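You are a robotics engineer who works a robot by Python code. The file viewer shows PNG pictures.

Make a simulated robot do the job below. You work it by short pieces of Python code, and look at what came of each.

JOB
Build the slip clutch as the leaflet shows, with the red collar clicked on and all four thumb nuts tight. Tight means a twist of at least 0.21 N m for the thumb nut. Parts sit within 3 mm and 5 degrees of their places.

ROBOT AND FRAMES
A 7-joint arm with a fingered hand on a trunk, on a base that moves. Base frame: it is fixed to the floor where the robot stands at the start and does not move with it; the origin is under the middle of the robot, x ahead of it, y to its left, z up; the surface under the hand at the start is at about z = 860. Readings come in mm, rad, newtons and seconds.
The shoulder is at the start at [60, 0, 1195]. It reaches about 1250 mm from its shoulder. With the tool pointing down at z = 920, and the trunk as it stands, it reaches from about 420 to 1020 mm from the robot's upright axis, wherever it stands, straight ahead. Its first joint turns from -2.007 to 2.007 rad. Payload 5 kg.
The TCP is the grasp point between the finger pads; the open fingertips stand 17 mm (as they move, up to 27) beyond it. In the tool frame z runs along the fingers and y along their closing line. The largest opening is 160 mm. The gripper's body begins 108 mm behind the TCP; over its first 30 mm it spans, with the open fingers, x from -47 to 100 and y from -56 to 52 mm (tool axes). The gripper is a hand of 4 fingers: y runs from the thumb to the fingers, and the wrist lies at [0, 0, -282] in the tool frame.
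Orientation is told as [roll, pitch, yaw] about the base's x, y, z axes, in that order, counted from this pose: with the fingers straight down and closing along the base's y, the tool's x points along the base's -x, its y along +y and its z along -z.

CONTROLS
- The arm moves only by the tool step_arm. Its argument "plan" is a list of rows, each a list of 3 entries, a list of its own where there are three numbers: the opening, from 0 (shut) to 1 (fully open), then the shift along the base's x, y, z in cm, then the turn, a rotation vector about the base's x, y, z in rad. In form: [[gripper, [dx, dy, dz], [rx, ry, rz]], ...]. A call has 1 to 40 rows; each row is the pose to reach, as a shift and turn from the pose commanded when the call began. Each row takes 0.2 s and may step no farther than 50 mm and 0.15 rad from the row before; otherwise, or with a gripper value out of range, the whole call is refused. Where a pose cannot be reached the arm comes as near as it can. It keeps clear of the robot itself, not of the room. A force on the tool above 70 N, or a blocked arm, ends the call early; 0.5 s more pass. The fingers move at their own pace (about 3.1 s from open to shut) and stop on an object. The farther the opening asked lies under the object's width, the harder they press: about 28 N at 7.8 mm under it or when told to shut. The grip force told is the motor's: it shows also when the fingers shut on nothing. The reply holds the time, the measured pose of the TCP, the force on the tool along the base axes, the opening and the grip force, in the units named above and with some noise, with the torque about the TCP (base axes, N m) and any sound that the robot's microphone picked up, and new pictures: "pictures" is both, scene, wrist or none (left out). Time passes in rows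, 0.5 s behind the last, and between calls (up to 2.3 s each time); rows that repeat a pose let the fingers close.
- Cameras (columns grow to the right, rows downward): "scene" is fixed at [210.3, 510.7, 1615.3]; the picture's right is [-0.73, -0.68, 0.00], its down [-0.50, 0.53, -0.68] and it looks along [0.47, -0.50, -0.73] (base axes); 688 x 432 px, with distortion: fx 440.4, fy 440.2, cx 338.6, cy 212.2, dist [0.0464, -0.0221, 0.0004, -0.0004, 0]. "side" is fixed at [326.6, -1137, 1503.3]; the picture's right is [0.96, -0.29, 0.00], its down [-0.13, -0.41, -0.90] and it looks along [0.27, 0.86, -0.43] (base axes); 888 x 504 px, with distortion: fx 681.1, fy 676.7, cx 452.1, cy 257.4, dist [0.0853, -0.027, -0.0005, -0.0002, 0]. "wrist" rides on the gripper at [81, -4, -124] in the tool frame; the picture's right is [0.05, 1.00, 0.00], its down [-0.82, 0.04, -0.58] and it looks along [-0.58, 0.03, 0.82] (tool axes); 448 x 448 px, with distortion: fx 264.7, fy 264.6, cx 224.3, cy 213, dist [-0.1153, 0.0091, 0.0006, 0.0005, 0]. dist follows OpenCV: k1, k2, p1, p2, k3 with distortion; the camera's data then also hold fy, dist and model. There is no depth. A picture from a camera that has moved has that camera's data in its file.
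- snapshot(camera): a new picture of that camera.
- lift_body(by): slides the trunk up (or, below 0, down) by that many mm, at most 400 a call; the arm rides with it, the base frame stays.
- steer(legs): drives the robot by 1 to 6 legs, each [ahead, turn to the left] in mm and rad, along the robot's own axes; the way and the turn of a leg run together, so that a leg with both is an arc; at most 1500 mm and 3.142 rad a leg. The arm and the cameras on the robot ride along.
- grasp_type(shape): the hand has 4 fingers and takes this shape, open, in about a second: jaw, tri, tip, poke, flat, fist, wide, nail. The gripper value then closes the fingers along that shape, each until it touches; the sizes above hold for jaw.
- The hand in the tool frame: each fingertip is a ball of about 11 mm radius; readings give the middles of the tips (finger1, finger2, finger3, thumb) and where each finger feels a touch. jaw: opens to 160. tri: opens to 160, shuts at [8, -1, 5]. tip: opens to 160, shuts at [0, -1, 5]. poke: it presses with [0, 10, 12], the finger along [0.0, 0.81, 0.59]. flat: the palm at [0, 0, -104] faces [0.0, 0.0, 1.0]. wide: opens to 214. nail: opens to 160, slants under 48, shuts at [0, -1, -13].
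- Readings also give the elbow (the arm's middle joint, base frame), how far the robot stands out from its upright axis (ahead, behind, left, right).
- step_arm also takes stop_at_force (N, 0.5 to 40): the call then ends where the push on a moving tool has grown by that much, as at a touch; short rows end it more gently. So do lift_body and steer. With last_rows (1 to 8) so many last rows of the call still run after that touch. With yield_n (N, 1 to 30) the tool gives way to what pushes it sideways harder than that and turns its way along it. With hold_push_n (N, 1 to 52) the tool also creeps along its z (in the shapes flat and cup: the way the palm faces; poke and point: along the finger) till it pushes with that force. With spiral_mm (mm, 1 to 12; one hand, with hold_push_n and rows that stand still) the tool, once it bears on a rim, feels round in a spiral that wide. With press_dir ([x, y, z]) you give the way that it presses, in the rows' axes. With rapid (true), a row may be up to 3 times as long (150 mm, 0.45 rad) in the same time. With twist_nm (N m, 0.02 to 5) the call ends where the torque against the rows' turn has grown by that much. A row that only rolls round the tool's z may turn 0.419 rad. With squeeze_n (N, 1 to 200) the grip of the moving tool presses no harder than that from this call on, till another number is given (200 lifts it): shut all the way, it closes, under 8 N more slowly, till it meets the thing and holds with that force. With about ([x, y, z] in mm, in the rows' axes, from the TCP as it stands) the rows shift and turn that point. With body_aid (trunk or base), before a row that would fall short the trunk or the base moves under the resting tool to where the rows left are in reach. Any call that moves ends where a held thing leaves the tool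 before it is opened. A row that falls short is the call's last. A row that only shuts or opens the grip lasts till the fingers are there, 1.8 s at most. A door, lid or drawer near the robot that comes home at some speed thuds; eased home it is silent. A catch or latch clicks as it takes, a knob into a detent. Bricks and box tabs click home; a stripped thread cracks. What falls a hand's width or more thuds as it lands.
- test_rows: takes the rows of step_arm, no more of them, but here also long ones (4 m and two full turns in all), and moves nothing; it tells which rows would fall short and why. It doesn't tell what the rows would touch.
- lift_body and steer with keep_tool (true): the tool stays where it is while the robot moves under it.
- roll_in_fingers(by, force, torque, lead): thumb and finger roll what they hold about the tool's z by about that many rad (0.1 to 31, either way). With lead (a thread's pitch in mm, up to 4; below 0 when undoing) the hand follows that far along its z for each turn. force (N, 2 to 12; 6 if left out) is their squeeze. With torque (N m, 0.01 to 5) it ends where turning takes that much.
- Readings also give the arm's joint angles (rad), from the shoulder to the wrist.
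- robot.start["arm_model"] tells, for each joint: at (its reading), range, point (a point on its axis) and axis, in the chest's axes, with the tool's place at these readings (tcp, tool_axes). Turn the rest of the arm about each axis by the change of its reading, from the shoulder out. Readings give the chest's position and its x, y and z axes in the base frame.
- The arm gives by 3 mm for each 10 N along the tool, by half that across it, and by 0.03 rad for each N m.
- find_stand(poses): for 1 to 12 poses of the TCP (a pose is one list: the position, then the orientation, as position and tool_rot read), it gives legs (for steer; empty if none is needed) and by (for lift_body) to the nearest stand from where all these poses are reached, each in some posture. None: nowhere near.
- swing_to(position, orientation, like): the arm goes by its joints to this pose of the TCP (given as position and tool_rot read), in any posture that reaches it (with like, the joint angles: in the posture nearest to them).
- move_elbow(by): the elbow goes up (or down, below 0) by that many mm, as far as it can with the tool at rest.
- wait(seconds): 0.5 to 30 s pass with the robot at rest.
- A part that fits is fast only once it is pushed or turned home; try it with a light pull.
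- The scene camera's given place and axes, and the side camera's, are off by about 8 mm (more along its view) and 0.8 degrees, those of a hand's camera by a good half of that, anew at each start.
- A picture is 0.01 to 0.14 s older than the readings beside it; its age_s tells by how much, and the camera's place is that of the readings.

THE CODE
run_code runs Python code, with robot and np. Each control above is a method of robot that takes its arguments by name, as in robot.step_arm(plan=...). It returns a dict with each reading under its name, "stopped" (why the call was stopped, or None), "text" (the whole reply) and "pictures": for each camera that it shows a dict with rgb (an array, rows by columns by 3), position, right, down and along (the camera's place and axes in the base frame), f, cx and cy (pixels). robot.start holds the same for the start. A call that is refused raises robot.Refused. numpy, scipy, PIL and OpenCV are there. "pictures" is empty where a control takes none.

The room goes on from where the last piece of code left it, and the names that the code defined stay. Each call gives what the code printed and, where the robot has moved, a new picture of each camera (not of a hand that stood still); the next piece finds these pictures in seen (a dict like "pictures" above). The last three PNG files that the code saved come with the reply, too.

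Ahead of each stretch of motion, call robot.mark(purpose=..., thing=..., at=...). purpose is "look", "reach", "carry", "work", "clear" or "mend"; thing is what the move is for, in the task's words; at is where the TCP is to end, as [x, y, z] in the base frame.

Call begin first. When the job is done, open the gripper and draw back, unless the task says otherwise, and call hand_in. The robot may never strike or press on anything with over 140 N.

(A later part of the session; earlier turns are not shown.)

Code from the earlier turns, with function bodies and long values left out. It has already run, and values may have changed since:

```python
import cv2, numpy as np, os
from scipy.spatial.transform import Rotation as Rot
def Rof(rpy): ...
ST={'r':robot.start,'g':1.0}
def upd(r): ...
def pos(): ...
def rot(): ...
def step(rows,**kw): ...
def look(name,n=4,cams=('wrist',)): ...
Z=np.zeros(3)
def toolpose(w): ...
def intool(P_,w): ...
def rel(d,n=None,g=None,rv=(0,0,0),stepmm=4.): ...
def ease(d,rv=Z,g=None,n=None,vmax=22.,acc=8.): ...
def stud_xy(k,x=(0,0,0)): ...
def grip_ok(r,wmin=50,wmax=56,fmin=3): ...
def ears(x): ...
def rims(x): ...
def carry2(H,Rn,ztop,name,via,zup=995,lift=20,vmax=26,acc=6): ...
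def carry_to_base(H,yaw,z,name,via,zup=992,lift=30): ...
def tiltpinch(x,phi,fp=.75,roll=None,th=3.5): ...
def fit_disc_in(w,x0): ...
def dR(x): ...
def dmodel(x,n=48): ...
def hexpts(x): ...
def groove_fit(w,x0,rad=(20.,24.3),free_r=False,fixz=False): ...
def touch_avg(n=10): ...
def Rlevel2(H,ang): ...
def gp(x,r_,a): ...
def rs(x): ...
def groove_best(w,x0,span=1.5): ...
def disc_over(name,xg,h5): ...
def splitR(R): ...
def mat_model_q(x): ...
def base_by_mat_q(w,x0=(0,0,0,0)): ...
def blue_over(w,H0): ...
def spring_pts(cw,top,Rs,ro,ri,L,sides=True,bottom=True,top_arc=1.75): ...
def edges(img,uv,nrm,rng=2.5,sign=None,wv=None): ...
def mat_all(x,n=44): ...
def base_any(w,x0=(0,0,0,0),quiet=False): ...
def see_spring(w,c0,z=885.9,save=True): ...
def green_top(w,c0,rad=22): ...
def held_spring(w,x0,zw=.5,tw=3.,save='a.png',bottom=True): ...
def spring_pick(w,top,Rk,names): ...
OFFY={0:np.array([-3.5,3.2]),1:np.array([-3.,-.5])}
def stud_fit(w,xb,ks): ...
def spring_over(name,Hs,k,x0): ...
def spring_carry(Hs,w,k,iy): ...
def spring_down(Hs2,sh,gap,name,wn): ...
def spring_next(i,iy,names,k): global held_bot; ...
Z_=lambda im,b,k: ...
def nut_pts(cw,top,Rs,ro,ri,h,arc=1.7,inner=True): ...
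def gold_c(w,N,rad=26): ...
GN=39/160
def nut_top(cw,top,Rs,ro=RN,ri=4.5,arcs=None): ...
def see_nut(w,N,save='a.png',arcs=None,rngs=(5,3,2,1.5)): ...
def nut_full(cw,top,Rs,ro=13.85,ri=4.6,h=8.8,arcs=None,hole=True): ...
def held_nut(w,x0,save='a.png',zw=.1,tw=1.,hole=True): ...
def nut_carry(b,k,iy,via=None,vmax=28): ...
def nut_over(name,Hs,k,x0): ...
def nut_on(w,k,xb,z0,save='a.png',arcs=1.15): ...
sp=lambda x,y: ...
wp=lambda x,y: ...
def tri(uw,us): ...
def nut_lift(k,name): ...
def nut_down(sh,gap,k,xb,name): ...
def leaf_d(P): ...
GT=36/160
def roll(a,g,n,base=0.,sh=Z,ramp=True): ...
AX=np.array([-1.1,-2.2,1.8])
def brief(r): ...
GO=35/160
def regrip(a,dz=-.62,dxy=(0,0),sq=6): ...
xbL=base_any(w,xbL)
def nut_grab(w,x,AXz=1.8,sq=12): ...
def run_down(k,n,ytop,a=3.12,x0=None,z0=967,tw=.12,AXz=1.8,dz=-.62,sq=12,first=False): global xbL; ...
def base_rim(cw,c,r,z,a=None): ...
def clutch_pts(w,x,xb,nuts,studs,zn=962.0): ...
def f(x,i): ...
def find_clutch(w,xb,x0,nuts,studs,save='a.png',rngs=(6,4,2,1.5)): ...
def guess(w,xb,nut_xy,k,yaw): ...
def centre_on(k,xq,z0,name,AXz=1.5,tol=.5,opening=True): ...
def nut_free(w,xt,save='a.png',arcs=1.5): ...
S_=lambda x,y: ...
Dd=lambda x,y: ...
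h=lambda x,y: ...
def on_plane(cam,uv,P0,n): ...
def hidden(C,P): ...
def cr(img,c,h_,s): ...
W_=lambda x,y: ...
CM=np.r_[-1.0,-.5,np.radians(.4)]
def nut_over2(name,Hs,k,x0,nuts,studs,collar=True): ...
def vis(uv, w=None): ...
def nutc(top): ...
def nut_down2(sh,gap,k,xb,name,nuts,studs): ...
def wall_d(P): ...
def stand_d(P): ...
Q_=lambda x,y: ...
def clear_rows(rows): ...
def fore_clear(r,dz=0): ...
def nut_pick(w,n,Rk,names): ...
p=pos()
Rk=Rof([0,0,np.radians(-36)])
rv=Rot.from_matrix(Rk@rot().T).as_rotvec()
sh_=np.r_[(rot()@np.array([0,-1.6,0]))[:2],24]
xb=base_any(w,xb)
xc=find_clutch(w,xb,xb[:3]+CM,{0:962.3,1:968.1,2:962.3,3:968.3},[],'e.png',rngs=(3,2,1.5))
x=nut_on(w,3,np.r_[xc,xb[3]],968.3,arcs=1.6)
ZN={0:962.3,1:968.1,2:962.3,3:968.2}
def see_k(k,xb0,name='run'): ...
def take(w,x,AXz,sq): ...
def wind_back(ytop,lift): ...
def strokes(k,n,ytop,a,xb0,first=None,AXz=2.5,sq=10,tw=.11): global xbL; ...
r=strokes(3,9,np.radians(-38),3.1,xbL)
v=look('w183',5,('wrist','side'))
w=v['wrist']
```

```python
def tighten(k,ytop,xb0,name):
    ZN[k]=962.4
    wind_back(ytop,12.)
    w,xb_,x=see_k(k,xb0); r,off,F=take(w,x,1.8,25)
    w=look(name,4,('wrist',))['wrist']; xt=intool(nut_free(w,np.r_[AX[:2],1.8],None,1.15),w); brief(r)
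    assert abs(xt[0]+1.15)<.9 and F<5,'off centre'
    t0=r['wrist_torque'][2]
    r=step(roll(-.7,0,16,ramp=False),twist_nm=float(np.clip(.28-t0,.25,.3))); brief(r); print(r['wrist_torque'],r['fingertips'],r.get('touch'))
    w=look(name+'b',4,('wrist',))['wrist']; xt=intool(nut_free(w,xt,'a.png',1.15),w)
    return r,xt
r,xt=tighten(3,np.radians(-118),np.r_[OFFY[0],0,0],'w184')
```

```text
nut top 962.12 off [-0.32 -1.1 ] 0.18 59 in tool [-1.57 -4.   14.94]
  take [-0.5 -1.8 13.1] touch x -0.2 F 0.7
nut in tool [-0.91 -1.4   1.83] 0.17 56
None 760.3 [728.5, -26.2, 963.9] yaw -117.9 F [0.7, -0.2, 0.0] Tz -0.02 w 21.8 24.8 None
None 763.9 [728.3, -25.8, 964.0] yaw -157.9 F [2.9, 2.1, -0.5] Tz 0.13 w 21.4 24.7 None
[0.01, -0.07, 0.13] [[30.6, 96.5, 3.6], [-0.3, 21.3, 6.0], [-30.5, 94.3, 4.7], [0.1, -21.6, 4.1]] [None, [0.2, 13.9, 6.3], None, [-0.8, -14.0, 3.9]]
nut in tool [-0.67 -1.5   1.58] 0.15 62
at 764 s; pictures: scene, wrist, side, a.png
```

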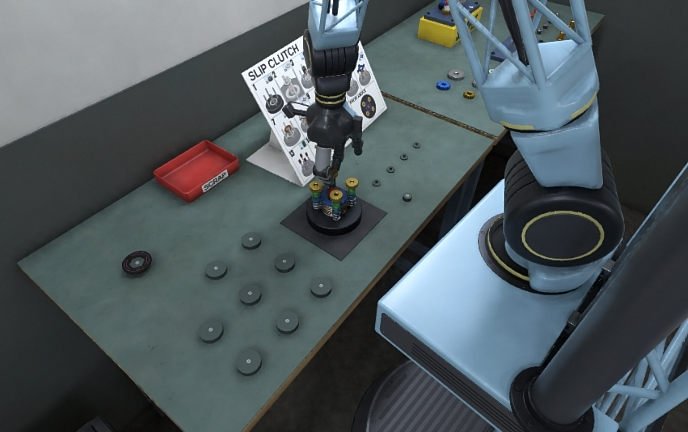

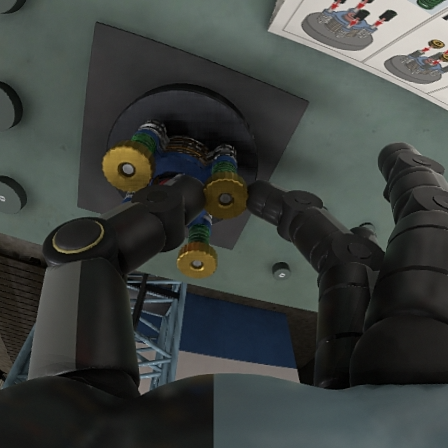

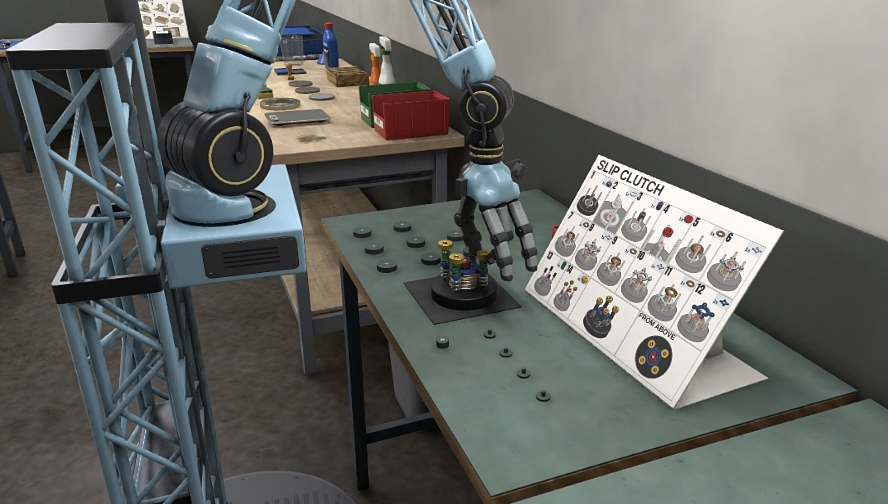

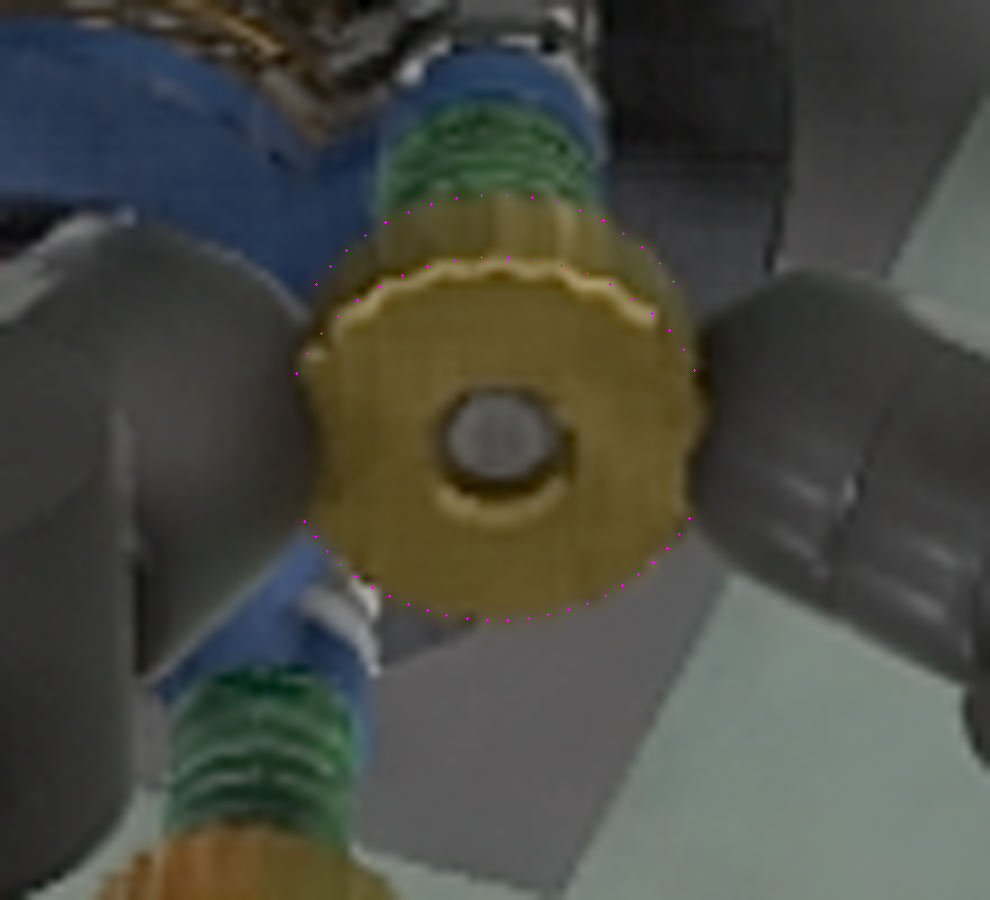

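```python
r=step(roll(-.9,0,20,ramp=False),twist_nm=.16); brief(r); print(r['wrist_torque'],r['fingertips'],r.get('touch'))
v=look('w185',4,('wrist','side')); w=v['wrist']; xt=intool(nut_free(w,xt,'a.png',1.15),w)
```

```text
None 768.2 [727.8, -25.5, 965.1] yaw 150.8 F [2.2, 2.4, 0.0] Tz 0.18 w 21.5 24.3 None
[-0.03, -0.02, 0.18] [[30.6, 96.5, 3.6], [-0.5, 21.0, 5.9], [-30.5, 94.3, 4.7], [0.1, -21.6, 4.1]] [None, [0.2, 13.4, 5.7], None, [1.4, -12.9, 3.9]]
nut in tool [-0.49 -1.75  1.34] 0.22 55
at 768 s; pictures: scene, wrist, side, a.png
```

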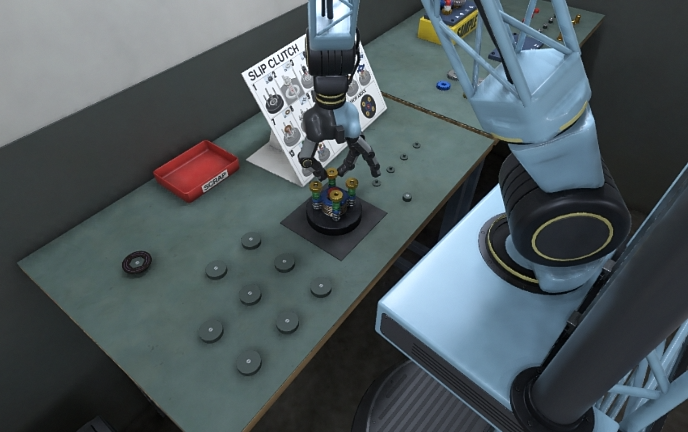

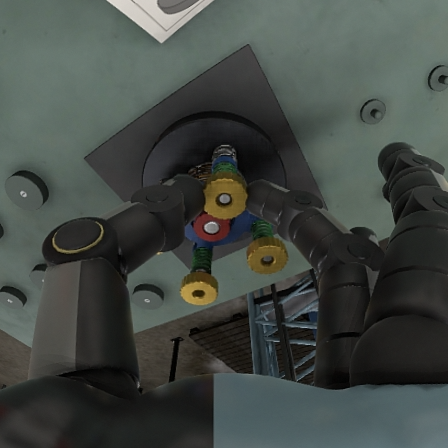

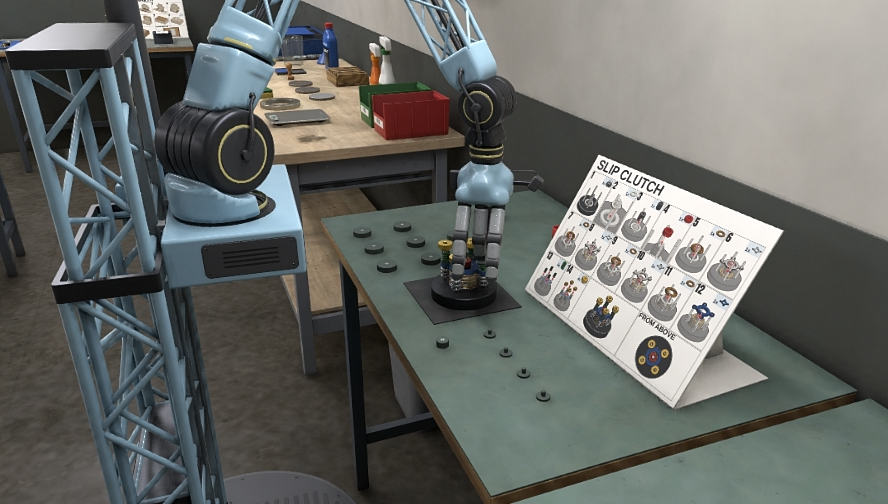

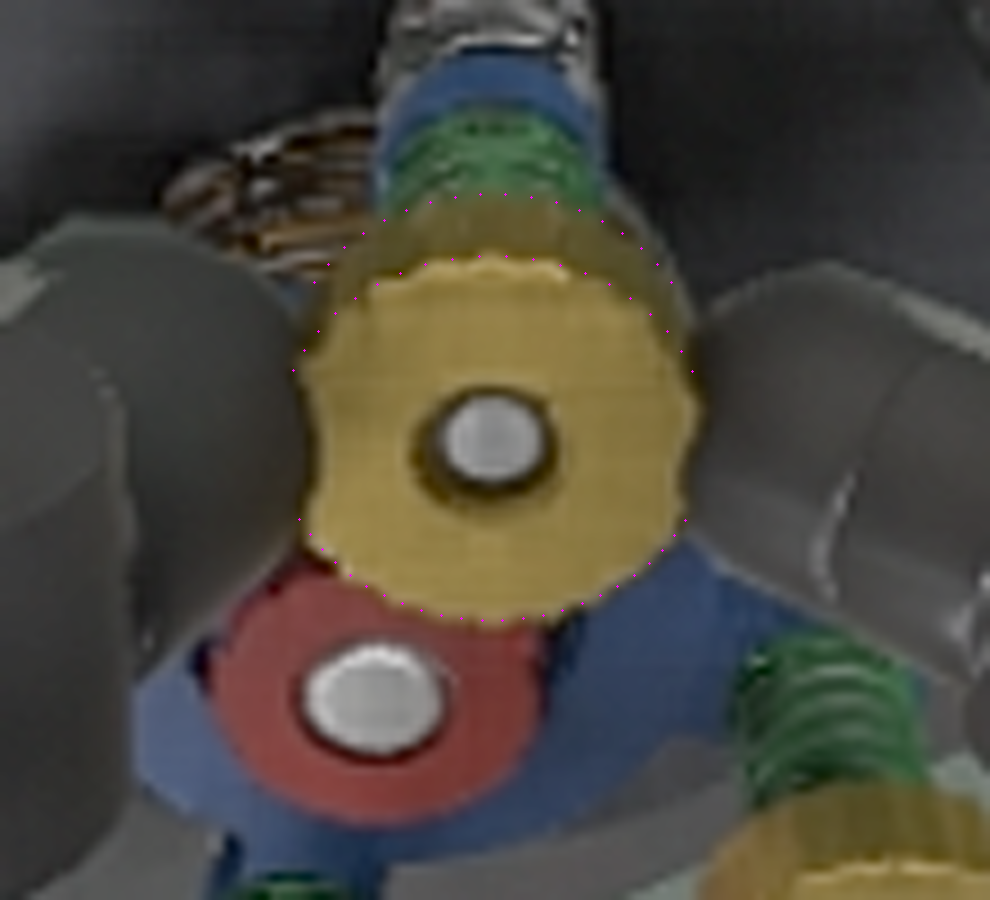

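```python
def tighten(k,ytop,xb0,name,a=.7,n=16):
    ZN[k]=962.2
    wind_back(ytop,12.)
    w,xb_,x=see_k(k,xb0); r,off,F=take(w,x,2.0,25)
    w=look(name,4,('wrist',))['wrist']; xt=intool(nut_free(w,np.r_[AX[:2],2.],None,1.15),w); brief(r)
    assert abs(xt[0]+1.15)<.9 and F<5,'off centre'
    t0=r['wrist_torque'][2]
    r=step(roll(-a,0,n,ramp=False),twist_nm=float(np.clip(.28-t0,.26,.3))); brief(r); print(r['wrist_torque'],r['fingertips'],r.get('touch'))
    w=look(name+'b',4,('wrist',))['wrist']; xt=intool(nut_free(w,xt,'a.png',1.15),w)
    return r,xt
r,xt=tighten(3,np.radians(-118),np.r_[OFFY[0],0,0],'w186',a=1.6,n=28)
```

```text
nut top 962.05 off [-0.19 -0.75] 0.23 59 in tool [-0.78 -0.82 14.44]
  take [ 0.3  1.4 12.4] touch x 0.7 F 0.7
nut in tool [-1.41 -2.56  1.75] 0.22 59
None 773.3 [730.0, -26.2, 963.4] yaw -118.4 F [0.7, 0.0, 0.6] Tz 0.06 w 23.9 25.2 None
stopped in row 9: the torque grew by the amount asked; the commanded pose is now the measured one 776.3 [729.9, -26.2, 963.3] yaw -145.3 F [-0.3, -0.1, 0.4] Tz 0.32 w 23.9 24.7 None
[-0.03, -0.04, 0.32] [[30.4, 95.7, 4.5], [-0.2, 21.2, 6.3], [-29.5, 101.3, 2.5], [0.2, -22.8, 3.4]] [None, [-1.1, 14.1, 6.1], None, [2.1, -13.8, 3.0]]
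nut in tool [-1.16 -2.5   1.41] 0.14 60
at 776 s; pictures: scene, wrist, side, a.png
```

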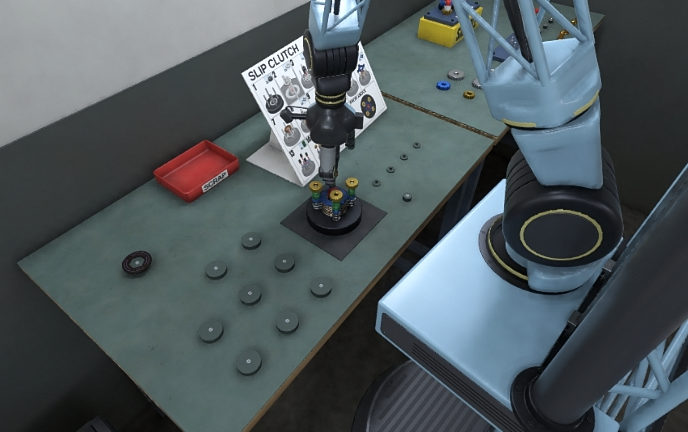

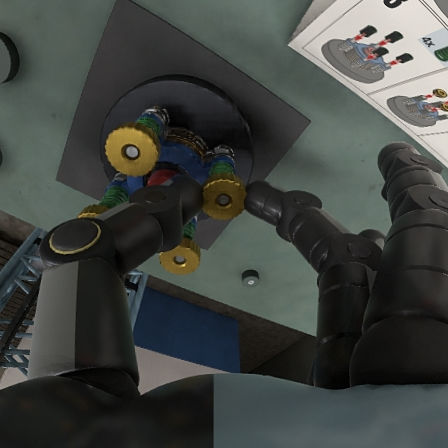

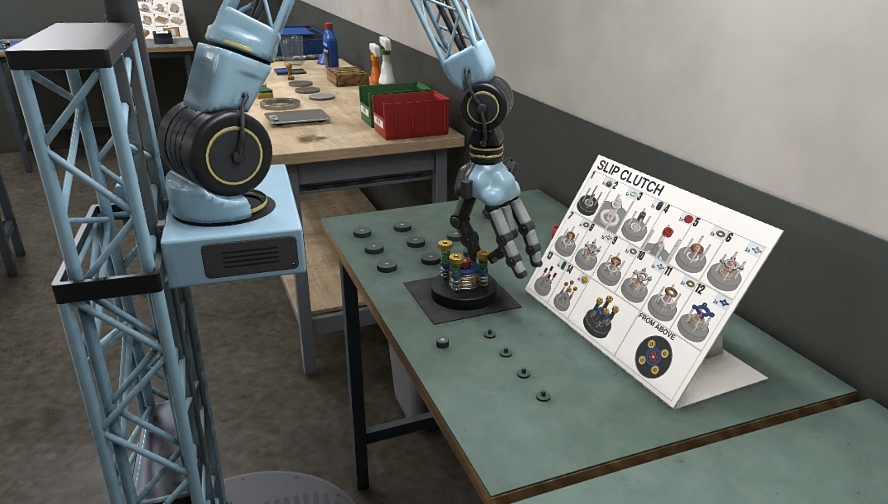

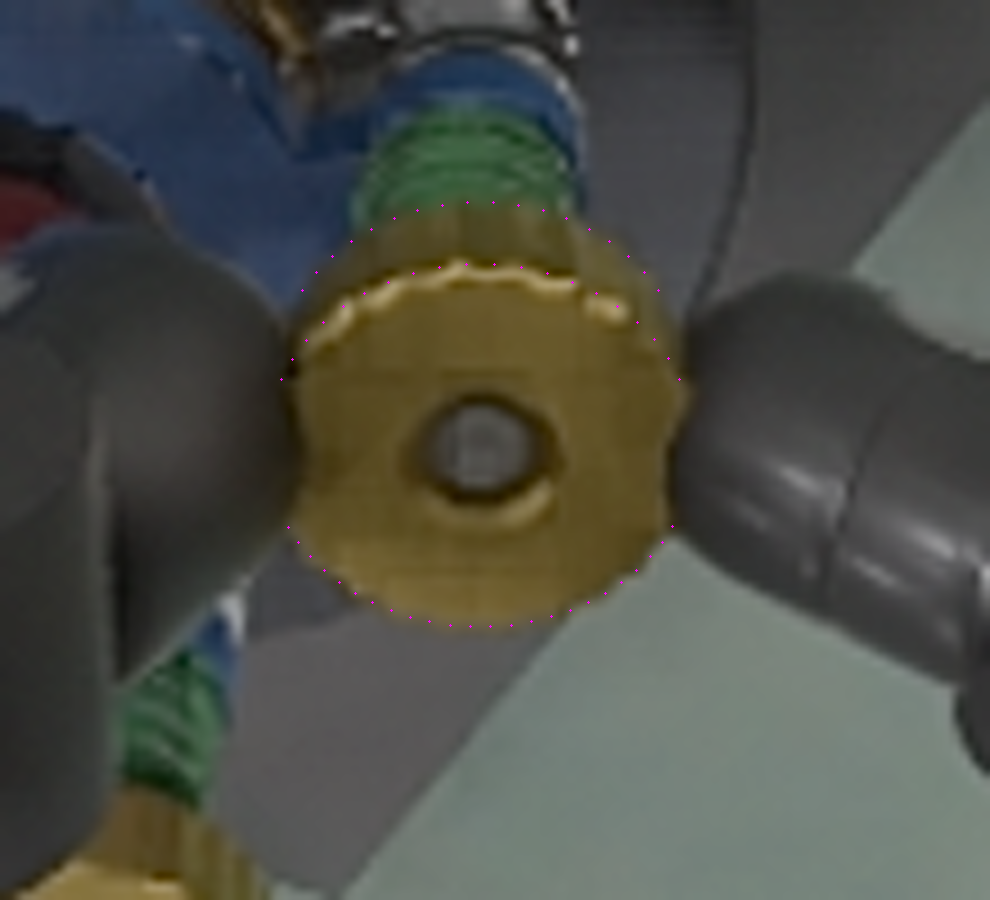

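```python
p=pos(); s=stud_xy(1,np.r_[0,1,0]+CM); tg=np.array([s[0]-.3,s[1]+1.3,979.])
robot.mark(purpose='clear',thing='thumb nut',at=[p[0],p[1],996])
r=step([[GO,Z,Z]]); brief(r)
robot.mark(purpose='reach',thing='thumb nut',at=[tg[0],tg[1],971])
p=pos(); tot=(np.radians(128)-ST['r']['tool_rot'][2]); print(tot,tg)
d=np.r_[tg[:2]-p[:2],996-p[2]]
rows=[[GO,[0,0,z/10],Z] for z in (6,18,28)]
ts=[.08,.25,.47,.7,.9,1.]; rows+=[[GO,np.r_[d[:2]*t,d[2]]/10,[0,0,.145*(i+1)]] for i,t in enumerate(ts)]
a0=.145*6; n=int(np.ceil((tot-a0)/.39))+1; rows+=roll(tot-a0,GO,n,base=a0,sh=d/10)
rows+=[[GO,np.r_[d[:2],z-p[2]]/10,rows[-1][2]] for z in (990,982,979)]
t=robot.test_rows(plan=[[float(g),[float(x) for x in a],[float(x) for x in b]] for g,a,b in rows]); print(len(rows),t['text'])
assert 'every row' in t['text']
r=step(rows); brief(r); print(r['joint angles'],r['elbow'],r.get("joints allow a turn about the tool's z of"))
ZN[3]=962.1
w,xb,x=see_k(1,np.r_[0,5,0,0],'w187'); print(xb); xc=find_clutch(w,xb,xb[:3]+CM,ZN,[],'e.png',rngs=(4,3,2,1.5))
```

```text
None 777.8 [730.0, -26.0, 963.4] yaw -145.9 F [0.9, -0.1, 0.7] Tz 0.0 w 36.7 0.1 None
4.780021442552742 [669.62  24.89 979.  ]
24 every row is in reach
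fingertips at the last pose, as now bent (base frame): [[594.0, -73.0, 990.0], [647.0, 7.0, 974.0], [555.0, -27.0, 991.0], [692.0, 43.0, 976.0]]
None 784.8 [668.9, 24.7, 980.0] yaw 127.9 F [0.4, -1.0, 0.1] Tz 0.02 w 35.0 0.1 None
[0.925, 0.515, 1.134, 2.478, -0.876, 0.627, -2.88] [466.7, -184.8, 1621.4] [6.283, -0.349]
nut top 966.63 off [-1.19 -0.03] 0.18 60 in tool [-3.29 -1.39 13.7 ]
[-0.58  3.61  0.   -0.76]
clutch [-2.14  2.35] 0.4 against mat [-1.56 -1.26] 0.35 0.29 195
at 785 s; pictures: scene, wrist, side, e.png
```

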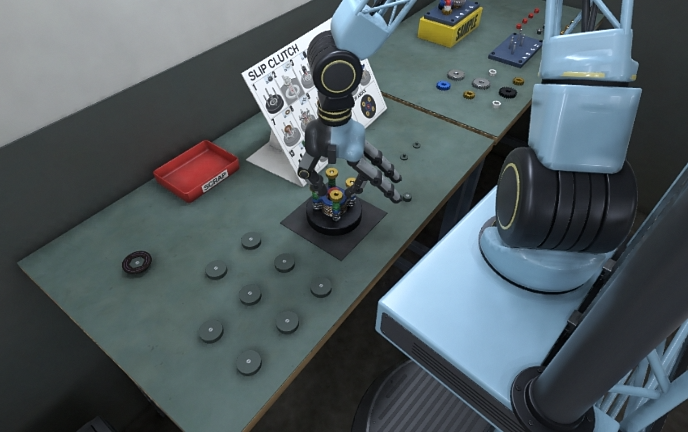

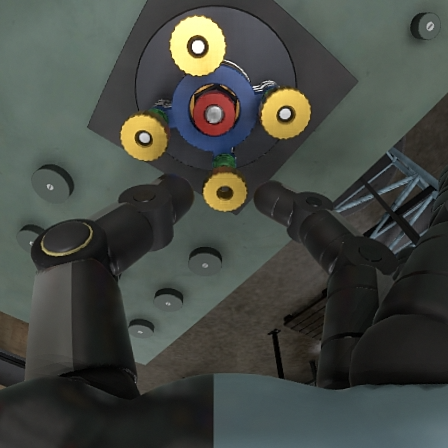

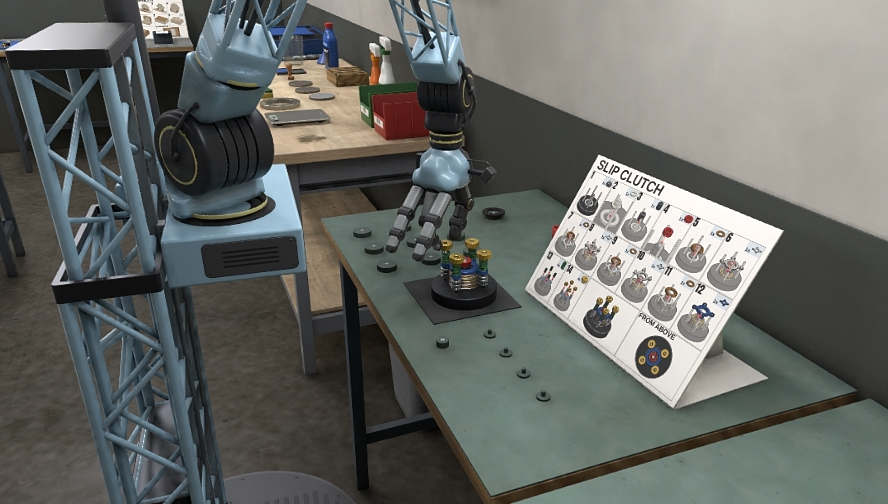

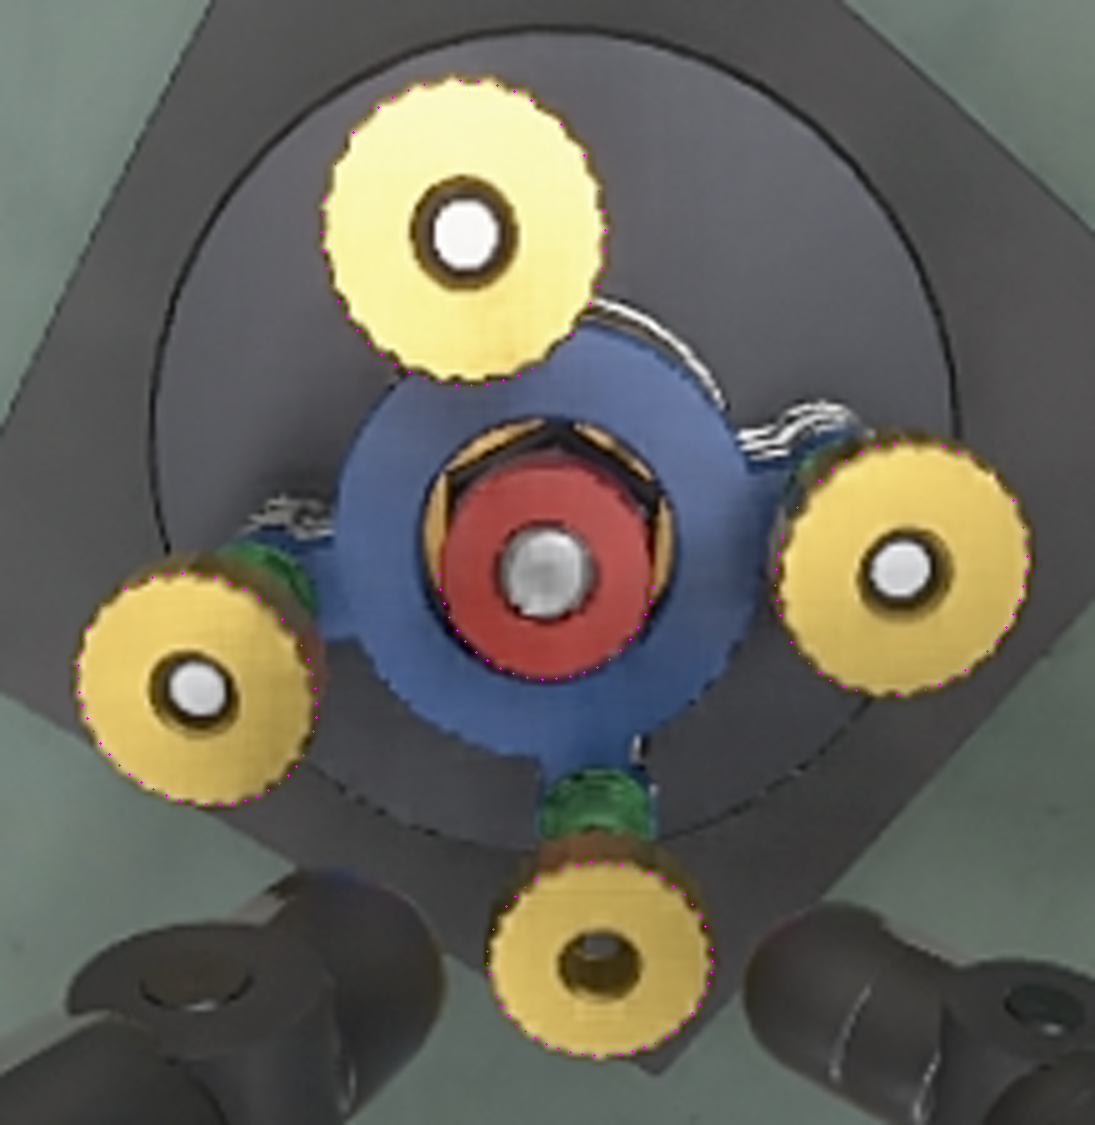

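```python
CM=np.r_[xc[:2]-xb[:2],xc[2]-xb[2]]
x=nut_on(w,1,np.r_[xc,xb[3]],968.1,None,arcs=1.5); ZN[1]=968.0
robot.mark(purpose='work',thing='thumb nut',at=[670,24,965])
r=strokes(1,2,np.radians(127),3.05,xb,first=(w,x)); print(ZN,r['joint angles'])
```

```text
nut top 967.97 off [-0.05  0.05] 0.2 58 in tool [-2.4  -1.46 12.36]
  take [-1.3  0.7  9.9] touch x 0.9 F 1.3
None 789.5 [667.1, 25.1, 970.0] yaw -46.5 F [1.1, 0.5, 0.2] Tz 0.05 w 23.6 9.9 None
nut top 967.01 off [-0.01  0.68] 0.2 60 in tool [-2.   -1.92  9.52]
  take [-0.9  0.3  7. ] touch x -0.7 F 0.7
None 797.4 [669.2, 24.1, 970.5] yaw -48.6 F [2.2, -0.4, 0.3] Tz 0.03 w 22.7 9.7 None
{0: 962.3, 1: np.float64(967.2019807770754), 2: 962.3, 3: 962.1} [0.267, 0.29, 0.361, 2.491, -0.269, 0.382, -0.394]
at 797 s; pictures: scene, wrist, side
```

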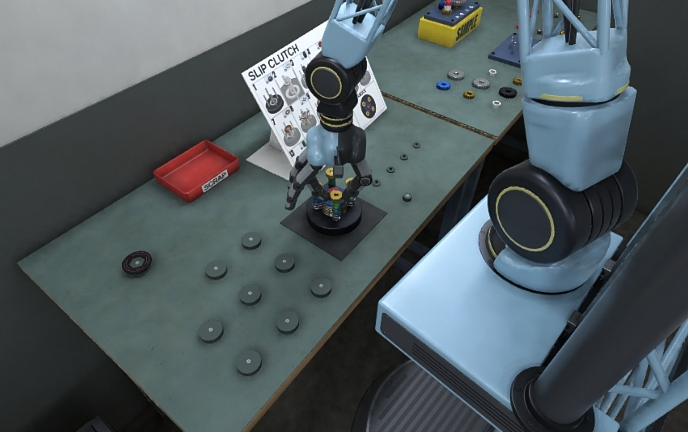

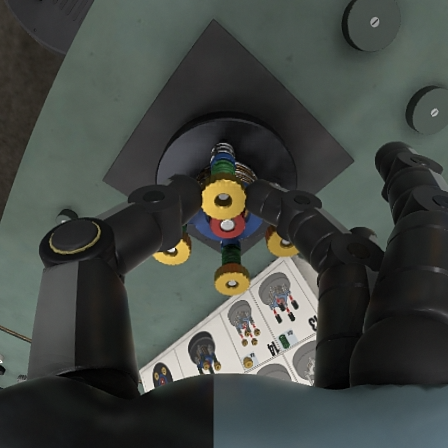

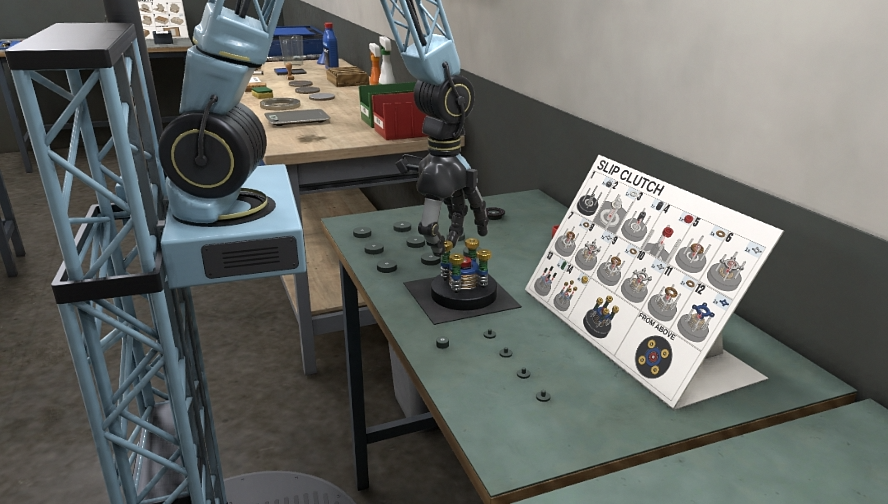

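```python
r=strokes(1,8,np.radians(127),3.05,xbL); print(ZN,r['joint angles'])
v=look('w188',5,('wrist','side')); w=v['wrist']; nut_free(w,np.r_[AX[:2],2.5],'a.png',1.15)
```

```text
nut top 966.81 off [0.03 0.1 ] 0.23 62 in tool [-1.61 -3.01  9.5 ]
  take [-0.5 -0.8  7. ] touch x 0.2 F 0.5
None 805.5 [668.7, 25.6, 969.5] yaw -47.3 F [3.8, -4.2, -0.5] Tz 0.06 w 24.0 9.8 None
nut top 965.94 off [-0.03  0.55] 0.18 60 in tool [-0.29 -3.3  11.68]
  take [ 0.8 -1.1  9.2] touch x 0.9 F 1.1
None 814.5 [667.0, 24.7, 968.5] yaw -47.7 F [-0.5, -4.2, 0.7] Tz 0.04 w 22.8 9.8 None
nut top 965.88 off [-0.01  0.13] 0.21 59 in tool [-1.87 -1.27 11.16]
  take [-0.8  0.9  8.7] touch x 1.9 F 1.9
Traceback (most recent call last):
  File "code217", line 1, in <module>
    r=strokes(1,8,np.radians(127),3.05,xbL); print(ZN,r['joint angles'])
  File "code210", line 23, in strokes
    r,off,F=take(w,x,AXz,sq); assert abs(off)<1.6 and F<6
                                     ^^^^^^^^^^^^^^^^^^^^
AssertionError
at 820 s; pictures: scene, wrist, side
```

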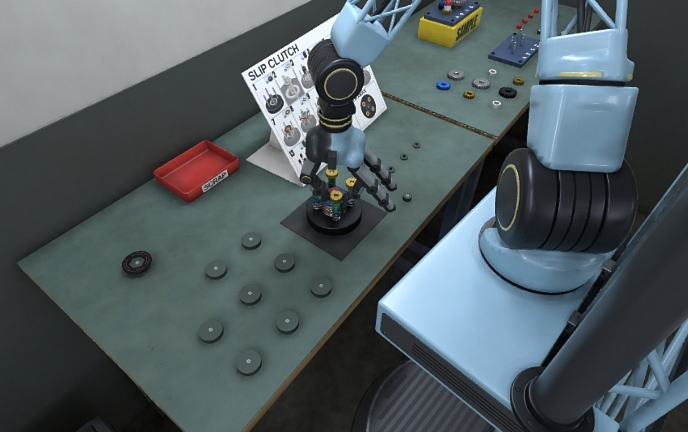

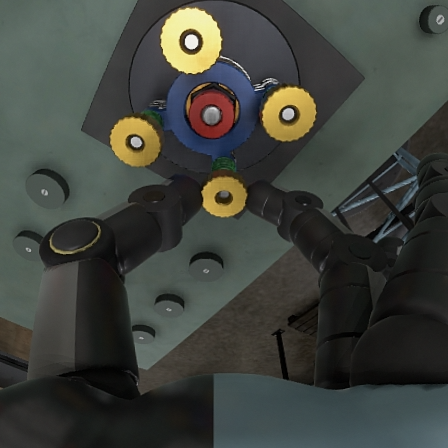

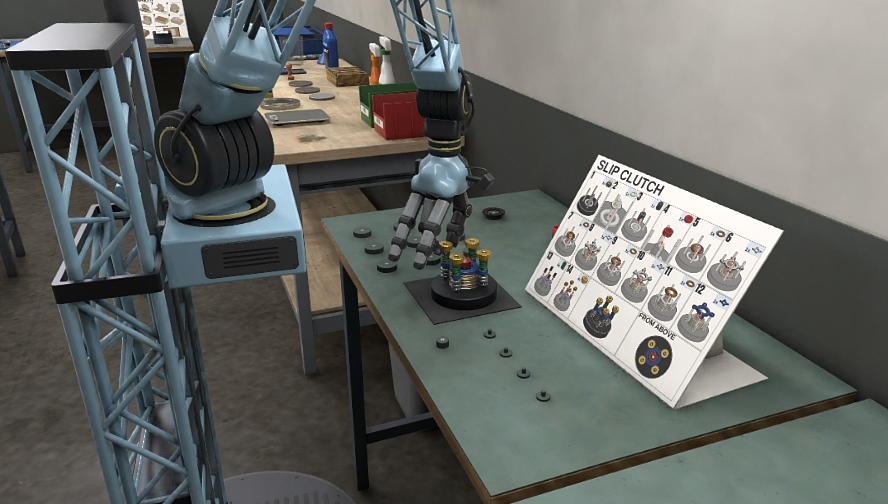

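```python
w=look('w189',5,('wrist',))['wrist']; xt=intool(nut_free(w,np.r_[AX[:2],2.5],'a.png',1.15),w); print(ST['r']['touch'],ST['r']['wrist_force'])
xb=base_any(w,xbL); xc=find_clutch(w,xb,xb[:3]+CM,ZN,[],None,rngs=(3,2,1.5)); nut_on(w,1,np.r_[xc,xb[3]],ZN[1],None)
```

```text
nut in tool [ 0.16 -2.31  2.44] 0.22 59
[None, [1.2, 14.4, 5.5], None, [2.6, -14.2, 5.0]] [-1.7, 0.8, 0.9]
mat [ 0.51  5.28 -0.98] 0.04 0.08 80 [18 29 21 11]
clutch [-0.84  4.23] 0.3 against mat [-1.35 -1.04] 0.27 0.29 183
nut top 965.7 off [-0.01  0.01] 0.18 59 in tool [ 0.31 -2.33  2.21]
at 820 s; pictures: a.png
```

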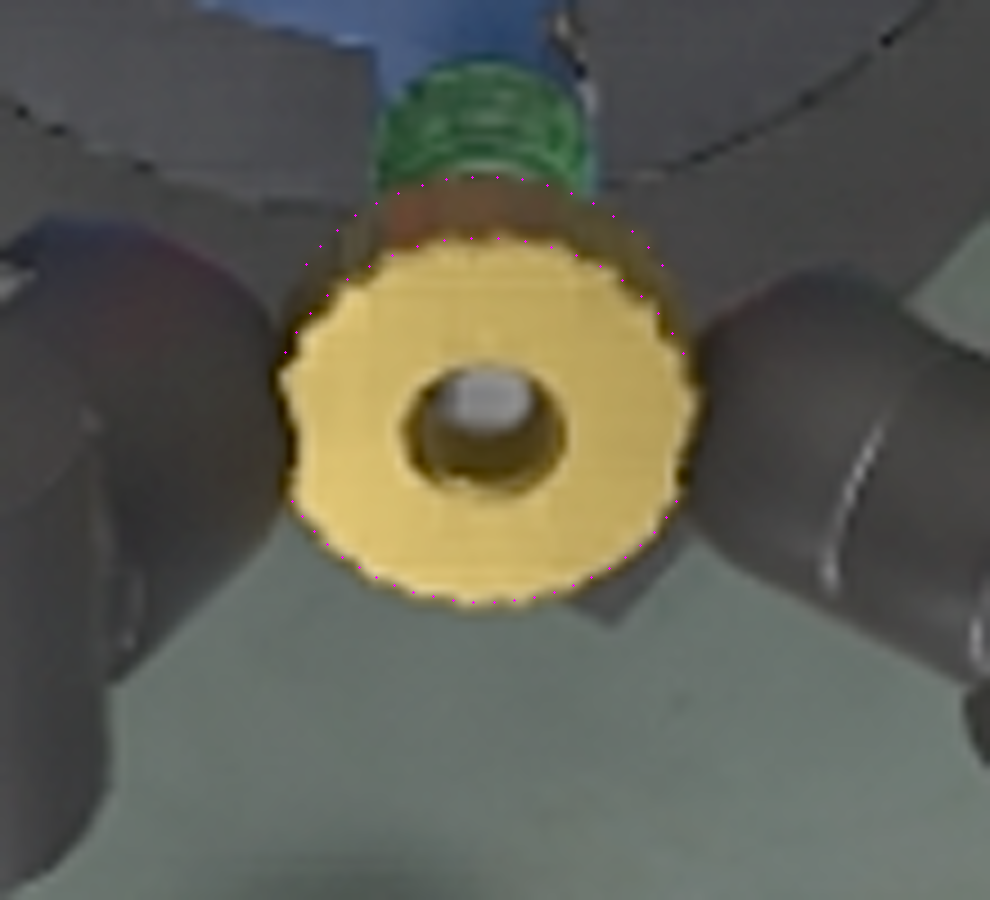

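```python
p_,R_=toolpose(w); d=R_@np.array([1.2,0,0])
r=step([[0,d/10,Z]]+roll(-3.05,0,10,sh=d/10),twist_nm=.11); brief(r)
def strokes(k,n,ytop,a,xb0,AXz=2.5,sq=10,tw=.11):
    global xbL
    xbL=xb0
    for i in range(n):
        wind_back(ytop,max(3,976.5-(ZN[k]-.6+AXz))); ZN[k]-=a*.199
        w,xbL,x=see_k(k,xbL); ZN[k]=.5*ZN[k]+.5*(x[2]-xbL[3])
        r,off,F=take(w,x,AXz,sq)
        w=look('run2',3,('wrist',))['wrist']; e=intool(nut_free(w,np.r_[AX[:2],AXz],None,1.15),w)-np.r_[AX[:2],AXz]; e[2]=0; assert np.abs(e).max()<2.5 and F<6
        d=toolpose(w)[1]@e*.9 if np.abs(e).max()>.9 else np.zeros(3); pre=[[0,d/10,Z]] if d.any() else []
        r=step(pre+roll(-a,0,10,sh=d/10),twist_nm=tw); brief(r)
        if r['stopped'] or r['wrist_torque'][2]>.095 or np.hypot(*r['wrist_force'][:2])>7: print(r['fingertips'],r.get('touch')); break
    return r
assert not r['stopped'] and np.hypot(*r['wrist_force'][:2])<7
ZN[1]=965.6
r=strokes(1,5,np.radians(127),3.05,xb); print(ZN,r['joint angles'])
v=look('w190',5,('wrist','side')); w=v['wrist']; nut_free(w,np.r_[AX[:2],2.5],'a.png',1.15)
```

```text
None 822.6 [669.6, 24.2, 968.9] yaw -47.7 F [0.7, -3.9, -0.9] Tz 0.04 w 22.9 9.9 None
nut top 964.8 off [0.03 0.06] 0.21 59 in tool [-2.35 -2.32 12.12]
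  take [-1.3 -0.1  9.6] touch x 0.6 F 0.8
nut in tool [ 0.37 -1.61  2.34] 0.2 60
None 830.8 [668.7, 24.8, 968.4] yaw -47.8 F [2.3, -2.4, -0.5] Tz 0.01 w 22.9 10.2 None
nut top 964.01 off [-0.    0.48] 0.22 59 in tool [-2.25 -2.99 13.58]
  take [-1.2 -0.8 11.1] touch x -0.1 F 0.9
nut in tool [ 0.35 -2.66  0.79] 0.2 59
None 838.9 [668.8, 24.1, 966.1] yaw -47.9 F [2.2, -2.3, -0.3] Tz 0.03 w 21.9 10.5 None
nut top 963.48 off [-0.02  0.32] 0.22 63 in tool [-2.35 -1.68 13.12]
  take [-1.2  0.5 10.6] touch x 0.5 F 0.8
nut in tool [-0.5  -2.27  2.11] 0.23 61
None 846.9 [668.5, 25.3, 966.6] yaw -47.5 F [-0.1, -0.6, 0.4] Tz 0.03 w 23.5 9.9 None
nut top 962.9 off [0.05 0.21] 0.19 61 in tool [-0.44 -2.08 14.27]
  take [ 0.7  0.1 11.8] touch x -0.1 F 0.5
nut in tool [-1.32 -1.82  1.14] 0.19 60
None 854.8 [667.5, 24.5, 965.0] yaw -47.7 F [0.6, -0.6, 0.8] Tz 0.07 w 21.5 10.2 None
nut top 962.97 off [-0.03  0.27] 0.21 62 in tool [-2.41 -2.33 14.43]
  take [-1.3 -0.1 11.9] touch x -0.2 F 1.5
nut in tool [-0.31 -2.04  1.75] 0.22 61
None 862.8 [666.0, 26.7, 965.7] yaw -47.8 F [-1.9, 3.3, 0.4] Tz 0.06 w 21.0 9.5 None
{0: 962.3, 1: np.float64(962.6318062291291), 2: 962.3, 3: 962.1} [0.26, 0.298, 0.361, 2.492, -0.279, 0.375, -0.391]
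nut in tool [-4.68 -2.9   2.4 ] 0.24 57
at 863 s; pictures: scene, wrist, side, a.png
```

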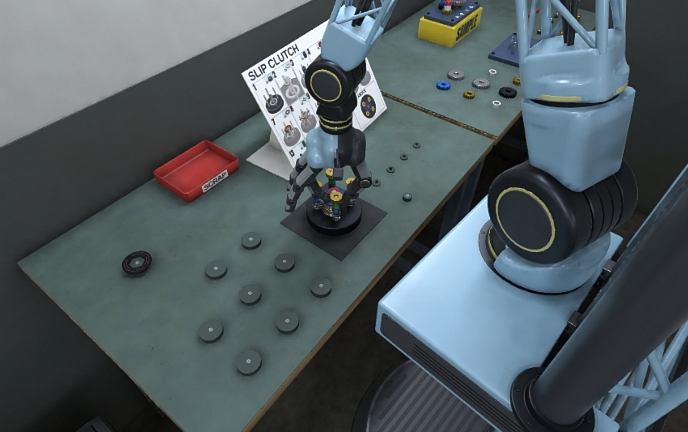

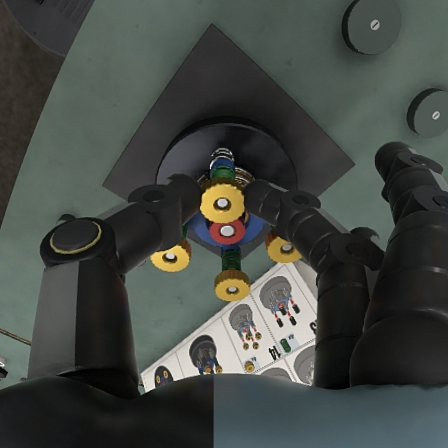

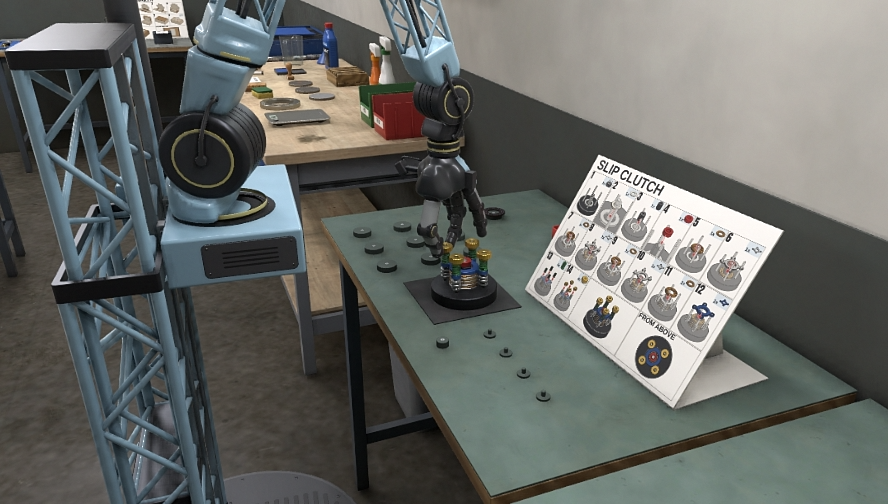

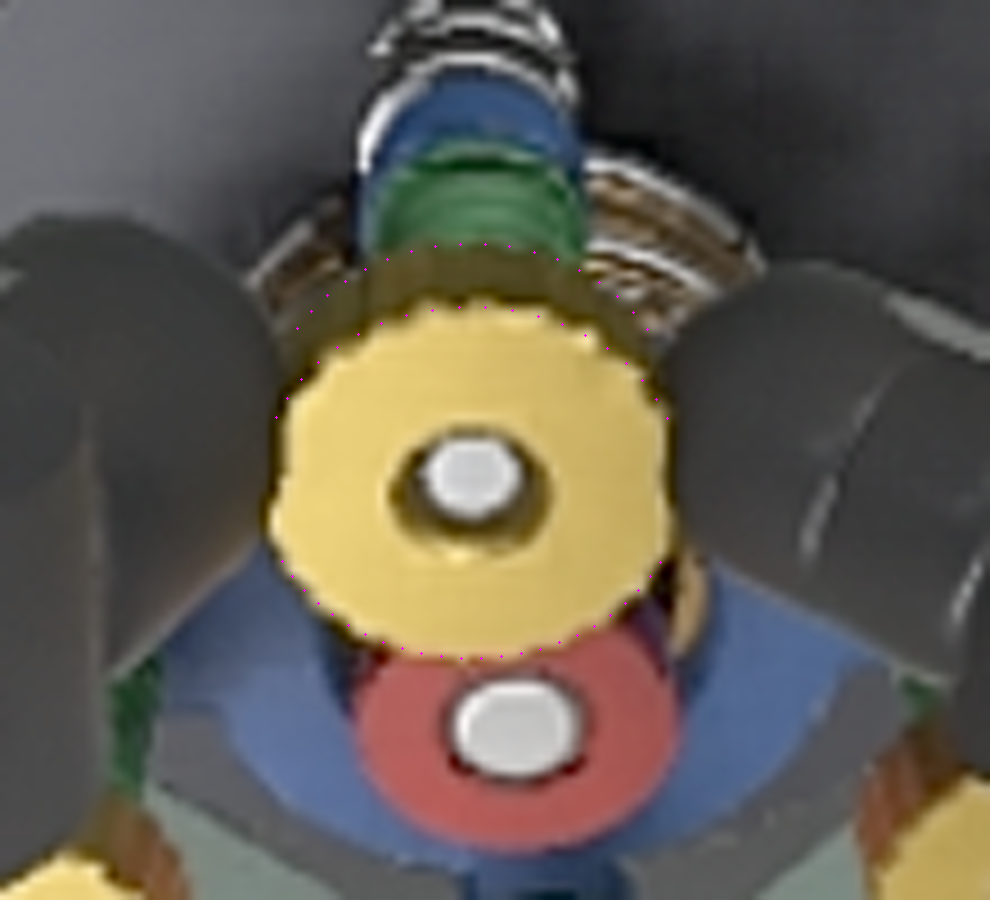

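```python
def wind_back(ytop,lift,dxy=(0,0)):
    back=(ytop-ST['r']['tool_rot'][2])%(2*np.pi); assert back<3.5
    sh=np.r_[dxy,lift]/10; rows=[[GO,Z,Z],[GO,sh,Z]]+roll(back,GO,max(2,int(np.ceil(back/.39))+1),sh=sh)
    r=step(rows); assert not r['stopped'],r['stopped']; return r
def tighten(k,ytop,xb0,name,a=.7,n=16,dxy=(0,0),wind=True):
    ZN[k]=962.3
    if wind: wind_back(ytop,12.,dxy)
    w,xb_,x=see_k(k,xb0); xc=find_clutch(w,xb_,xb_[:3]+CM,ZN,[],None,rngs=(3,2,1.5)); x=nut_on(w,k,np.r_[xc,xb_[3]],ZN[k],None,arcs=1.5)
    r,off,F=take(w,x,2.0,25)
    w=look(name,4,('wrist',))['wrist']; xt=intool(nut_free(w,np.r_[AX[:2],2.],None,1.15),w); brief(r)
    assert abs(xt[0]+1.15)<1.0 and F<5,'off centre'
    t0=r['wrist_torque'][2]
    r=step(roll(-a,0,n,ramp=False),twist_nm=float(np.clip(.28-t0,.26,.3))); brief(r); print(r['wrist_torque'],r['fingertips'],r.get('touch'))
    w=look(name+'b',4,('wrist',))['wrist']; xt=intool(nut_free(w,xt,'a.png',1.15),w)
    return r,xt
p_,R_=toolpose(w); d=R_@np.array([-2.5,-.5,0])
r,xt=tighten(1,np.radians(60),np.r_[1.3,2.5,0,0],'w191',a=1.6,n=28,dxy=d[:2])
```

```text
nut top 963.47 off [0.16 0.07] 0.17 58 in tool [-1.6  -1.16 13.49]
clutch [0.93 2.29] 0.94 against mat [-1.01 -0.85] 0.23 0.31 168
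nut top 962.71 off [-0.25  0.01] 0.16 59 in tool [-2.07 -1.12 14.26]
  take [-1.   1.1 12.3] touch x 0.1 F 0.9
nut in tool [-0.66 -2.04  0.25] 0.15 56
None 868.2 [668.1, 25.4, 963.3] yaw 60.0 F [-0.9, 0.1, -0.3] Tz -0.05 w 21.9 24.2 None
stopped in row 22: the torque grew by the amount asked; the commanded pose is now the measured one 873.8 [669.4, 24.4, 964.3] yaw -6.1 F [1.3, -3.3, -0.5] Tz 0.16 w 22.0 25.2 None
[0.03, 0.02, 0.16] [[29.9, 95.4, 4.4], [-0.5, 21.2, 6.3], [-30.4, 94.5, 3.4], [0.2, -22.9, 3.9]] [None, [0.5, 13.7, 6.2], None, [1.3, -13.8, 3.9]]
nut in tool [-0.02 -2.24  1.23] 0.18 59
at 874 s; pictures: scene, wrist, side, a.png
```

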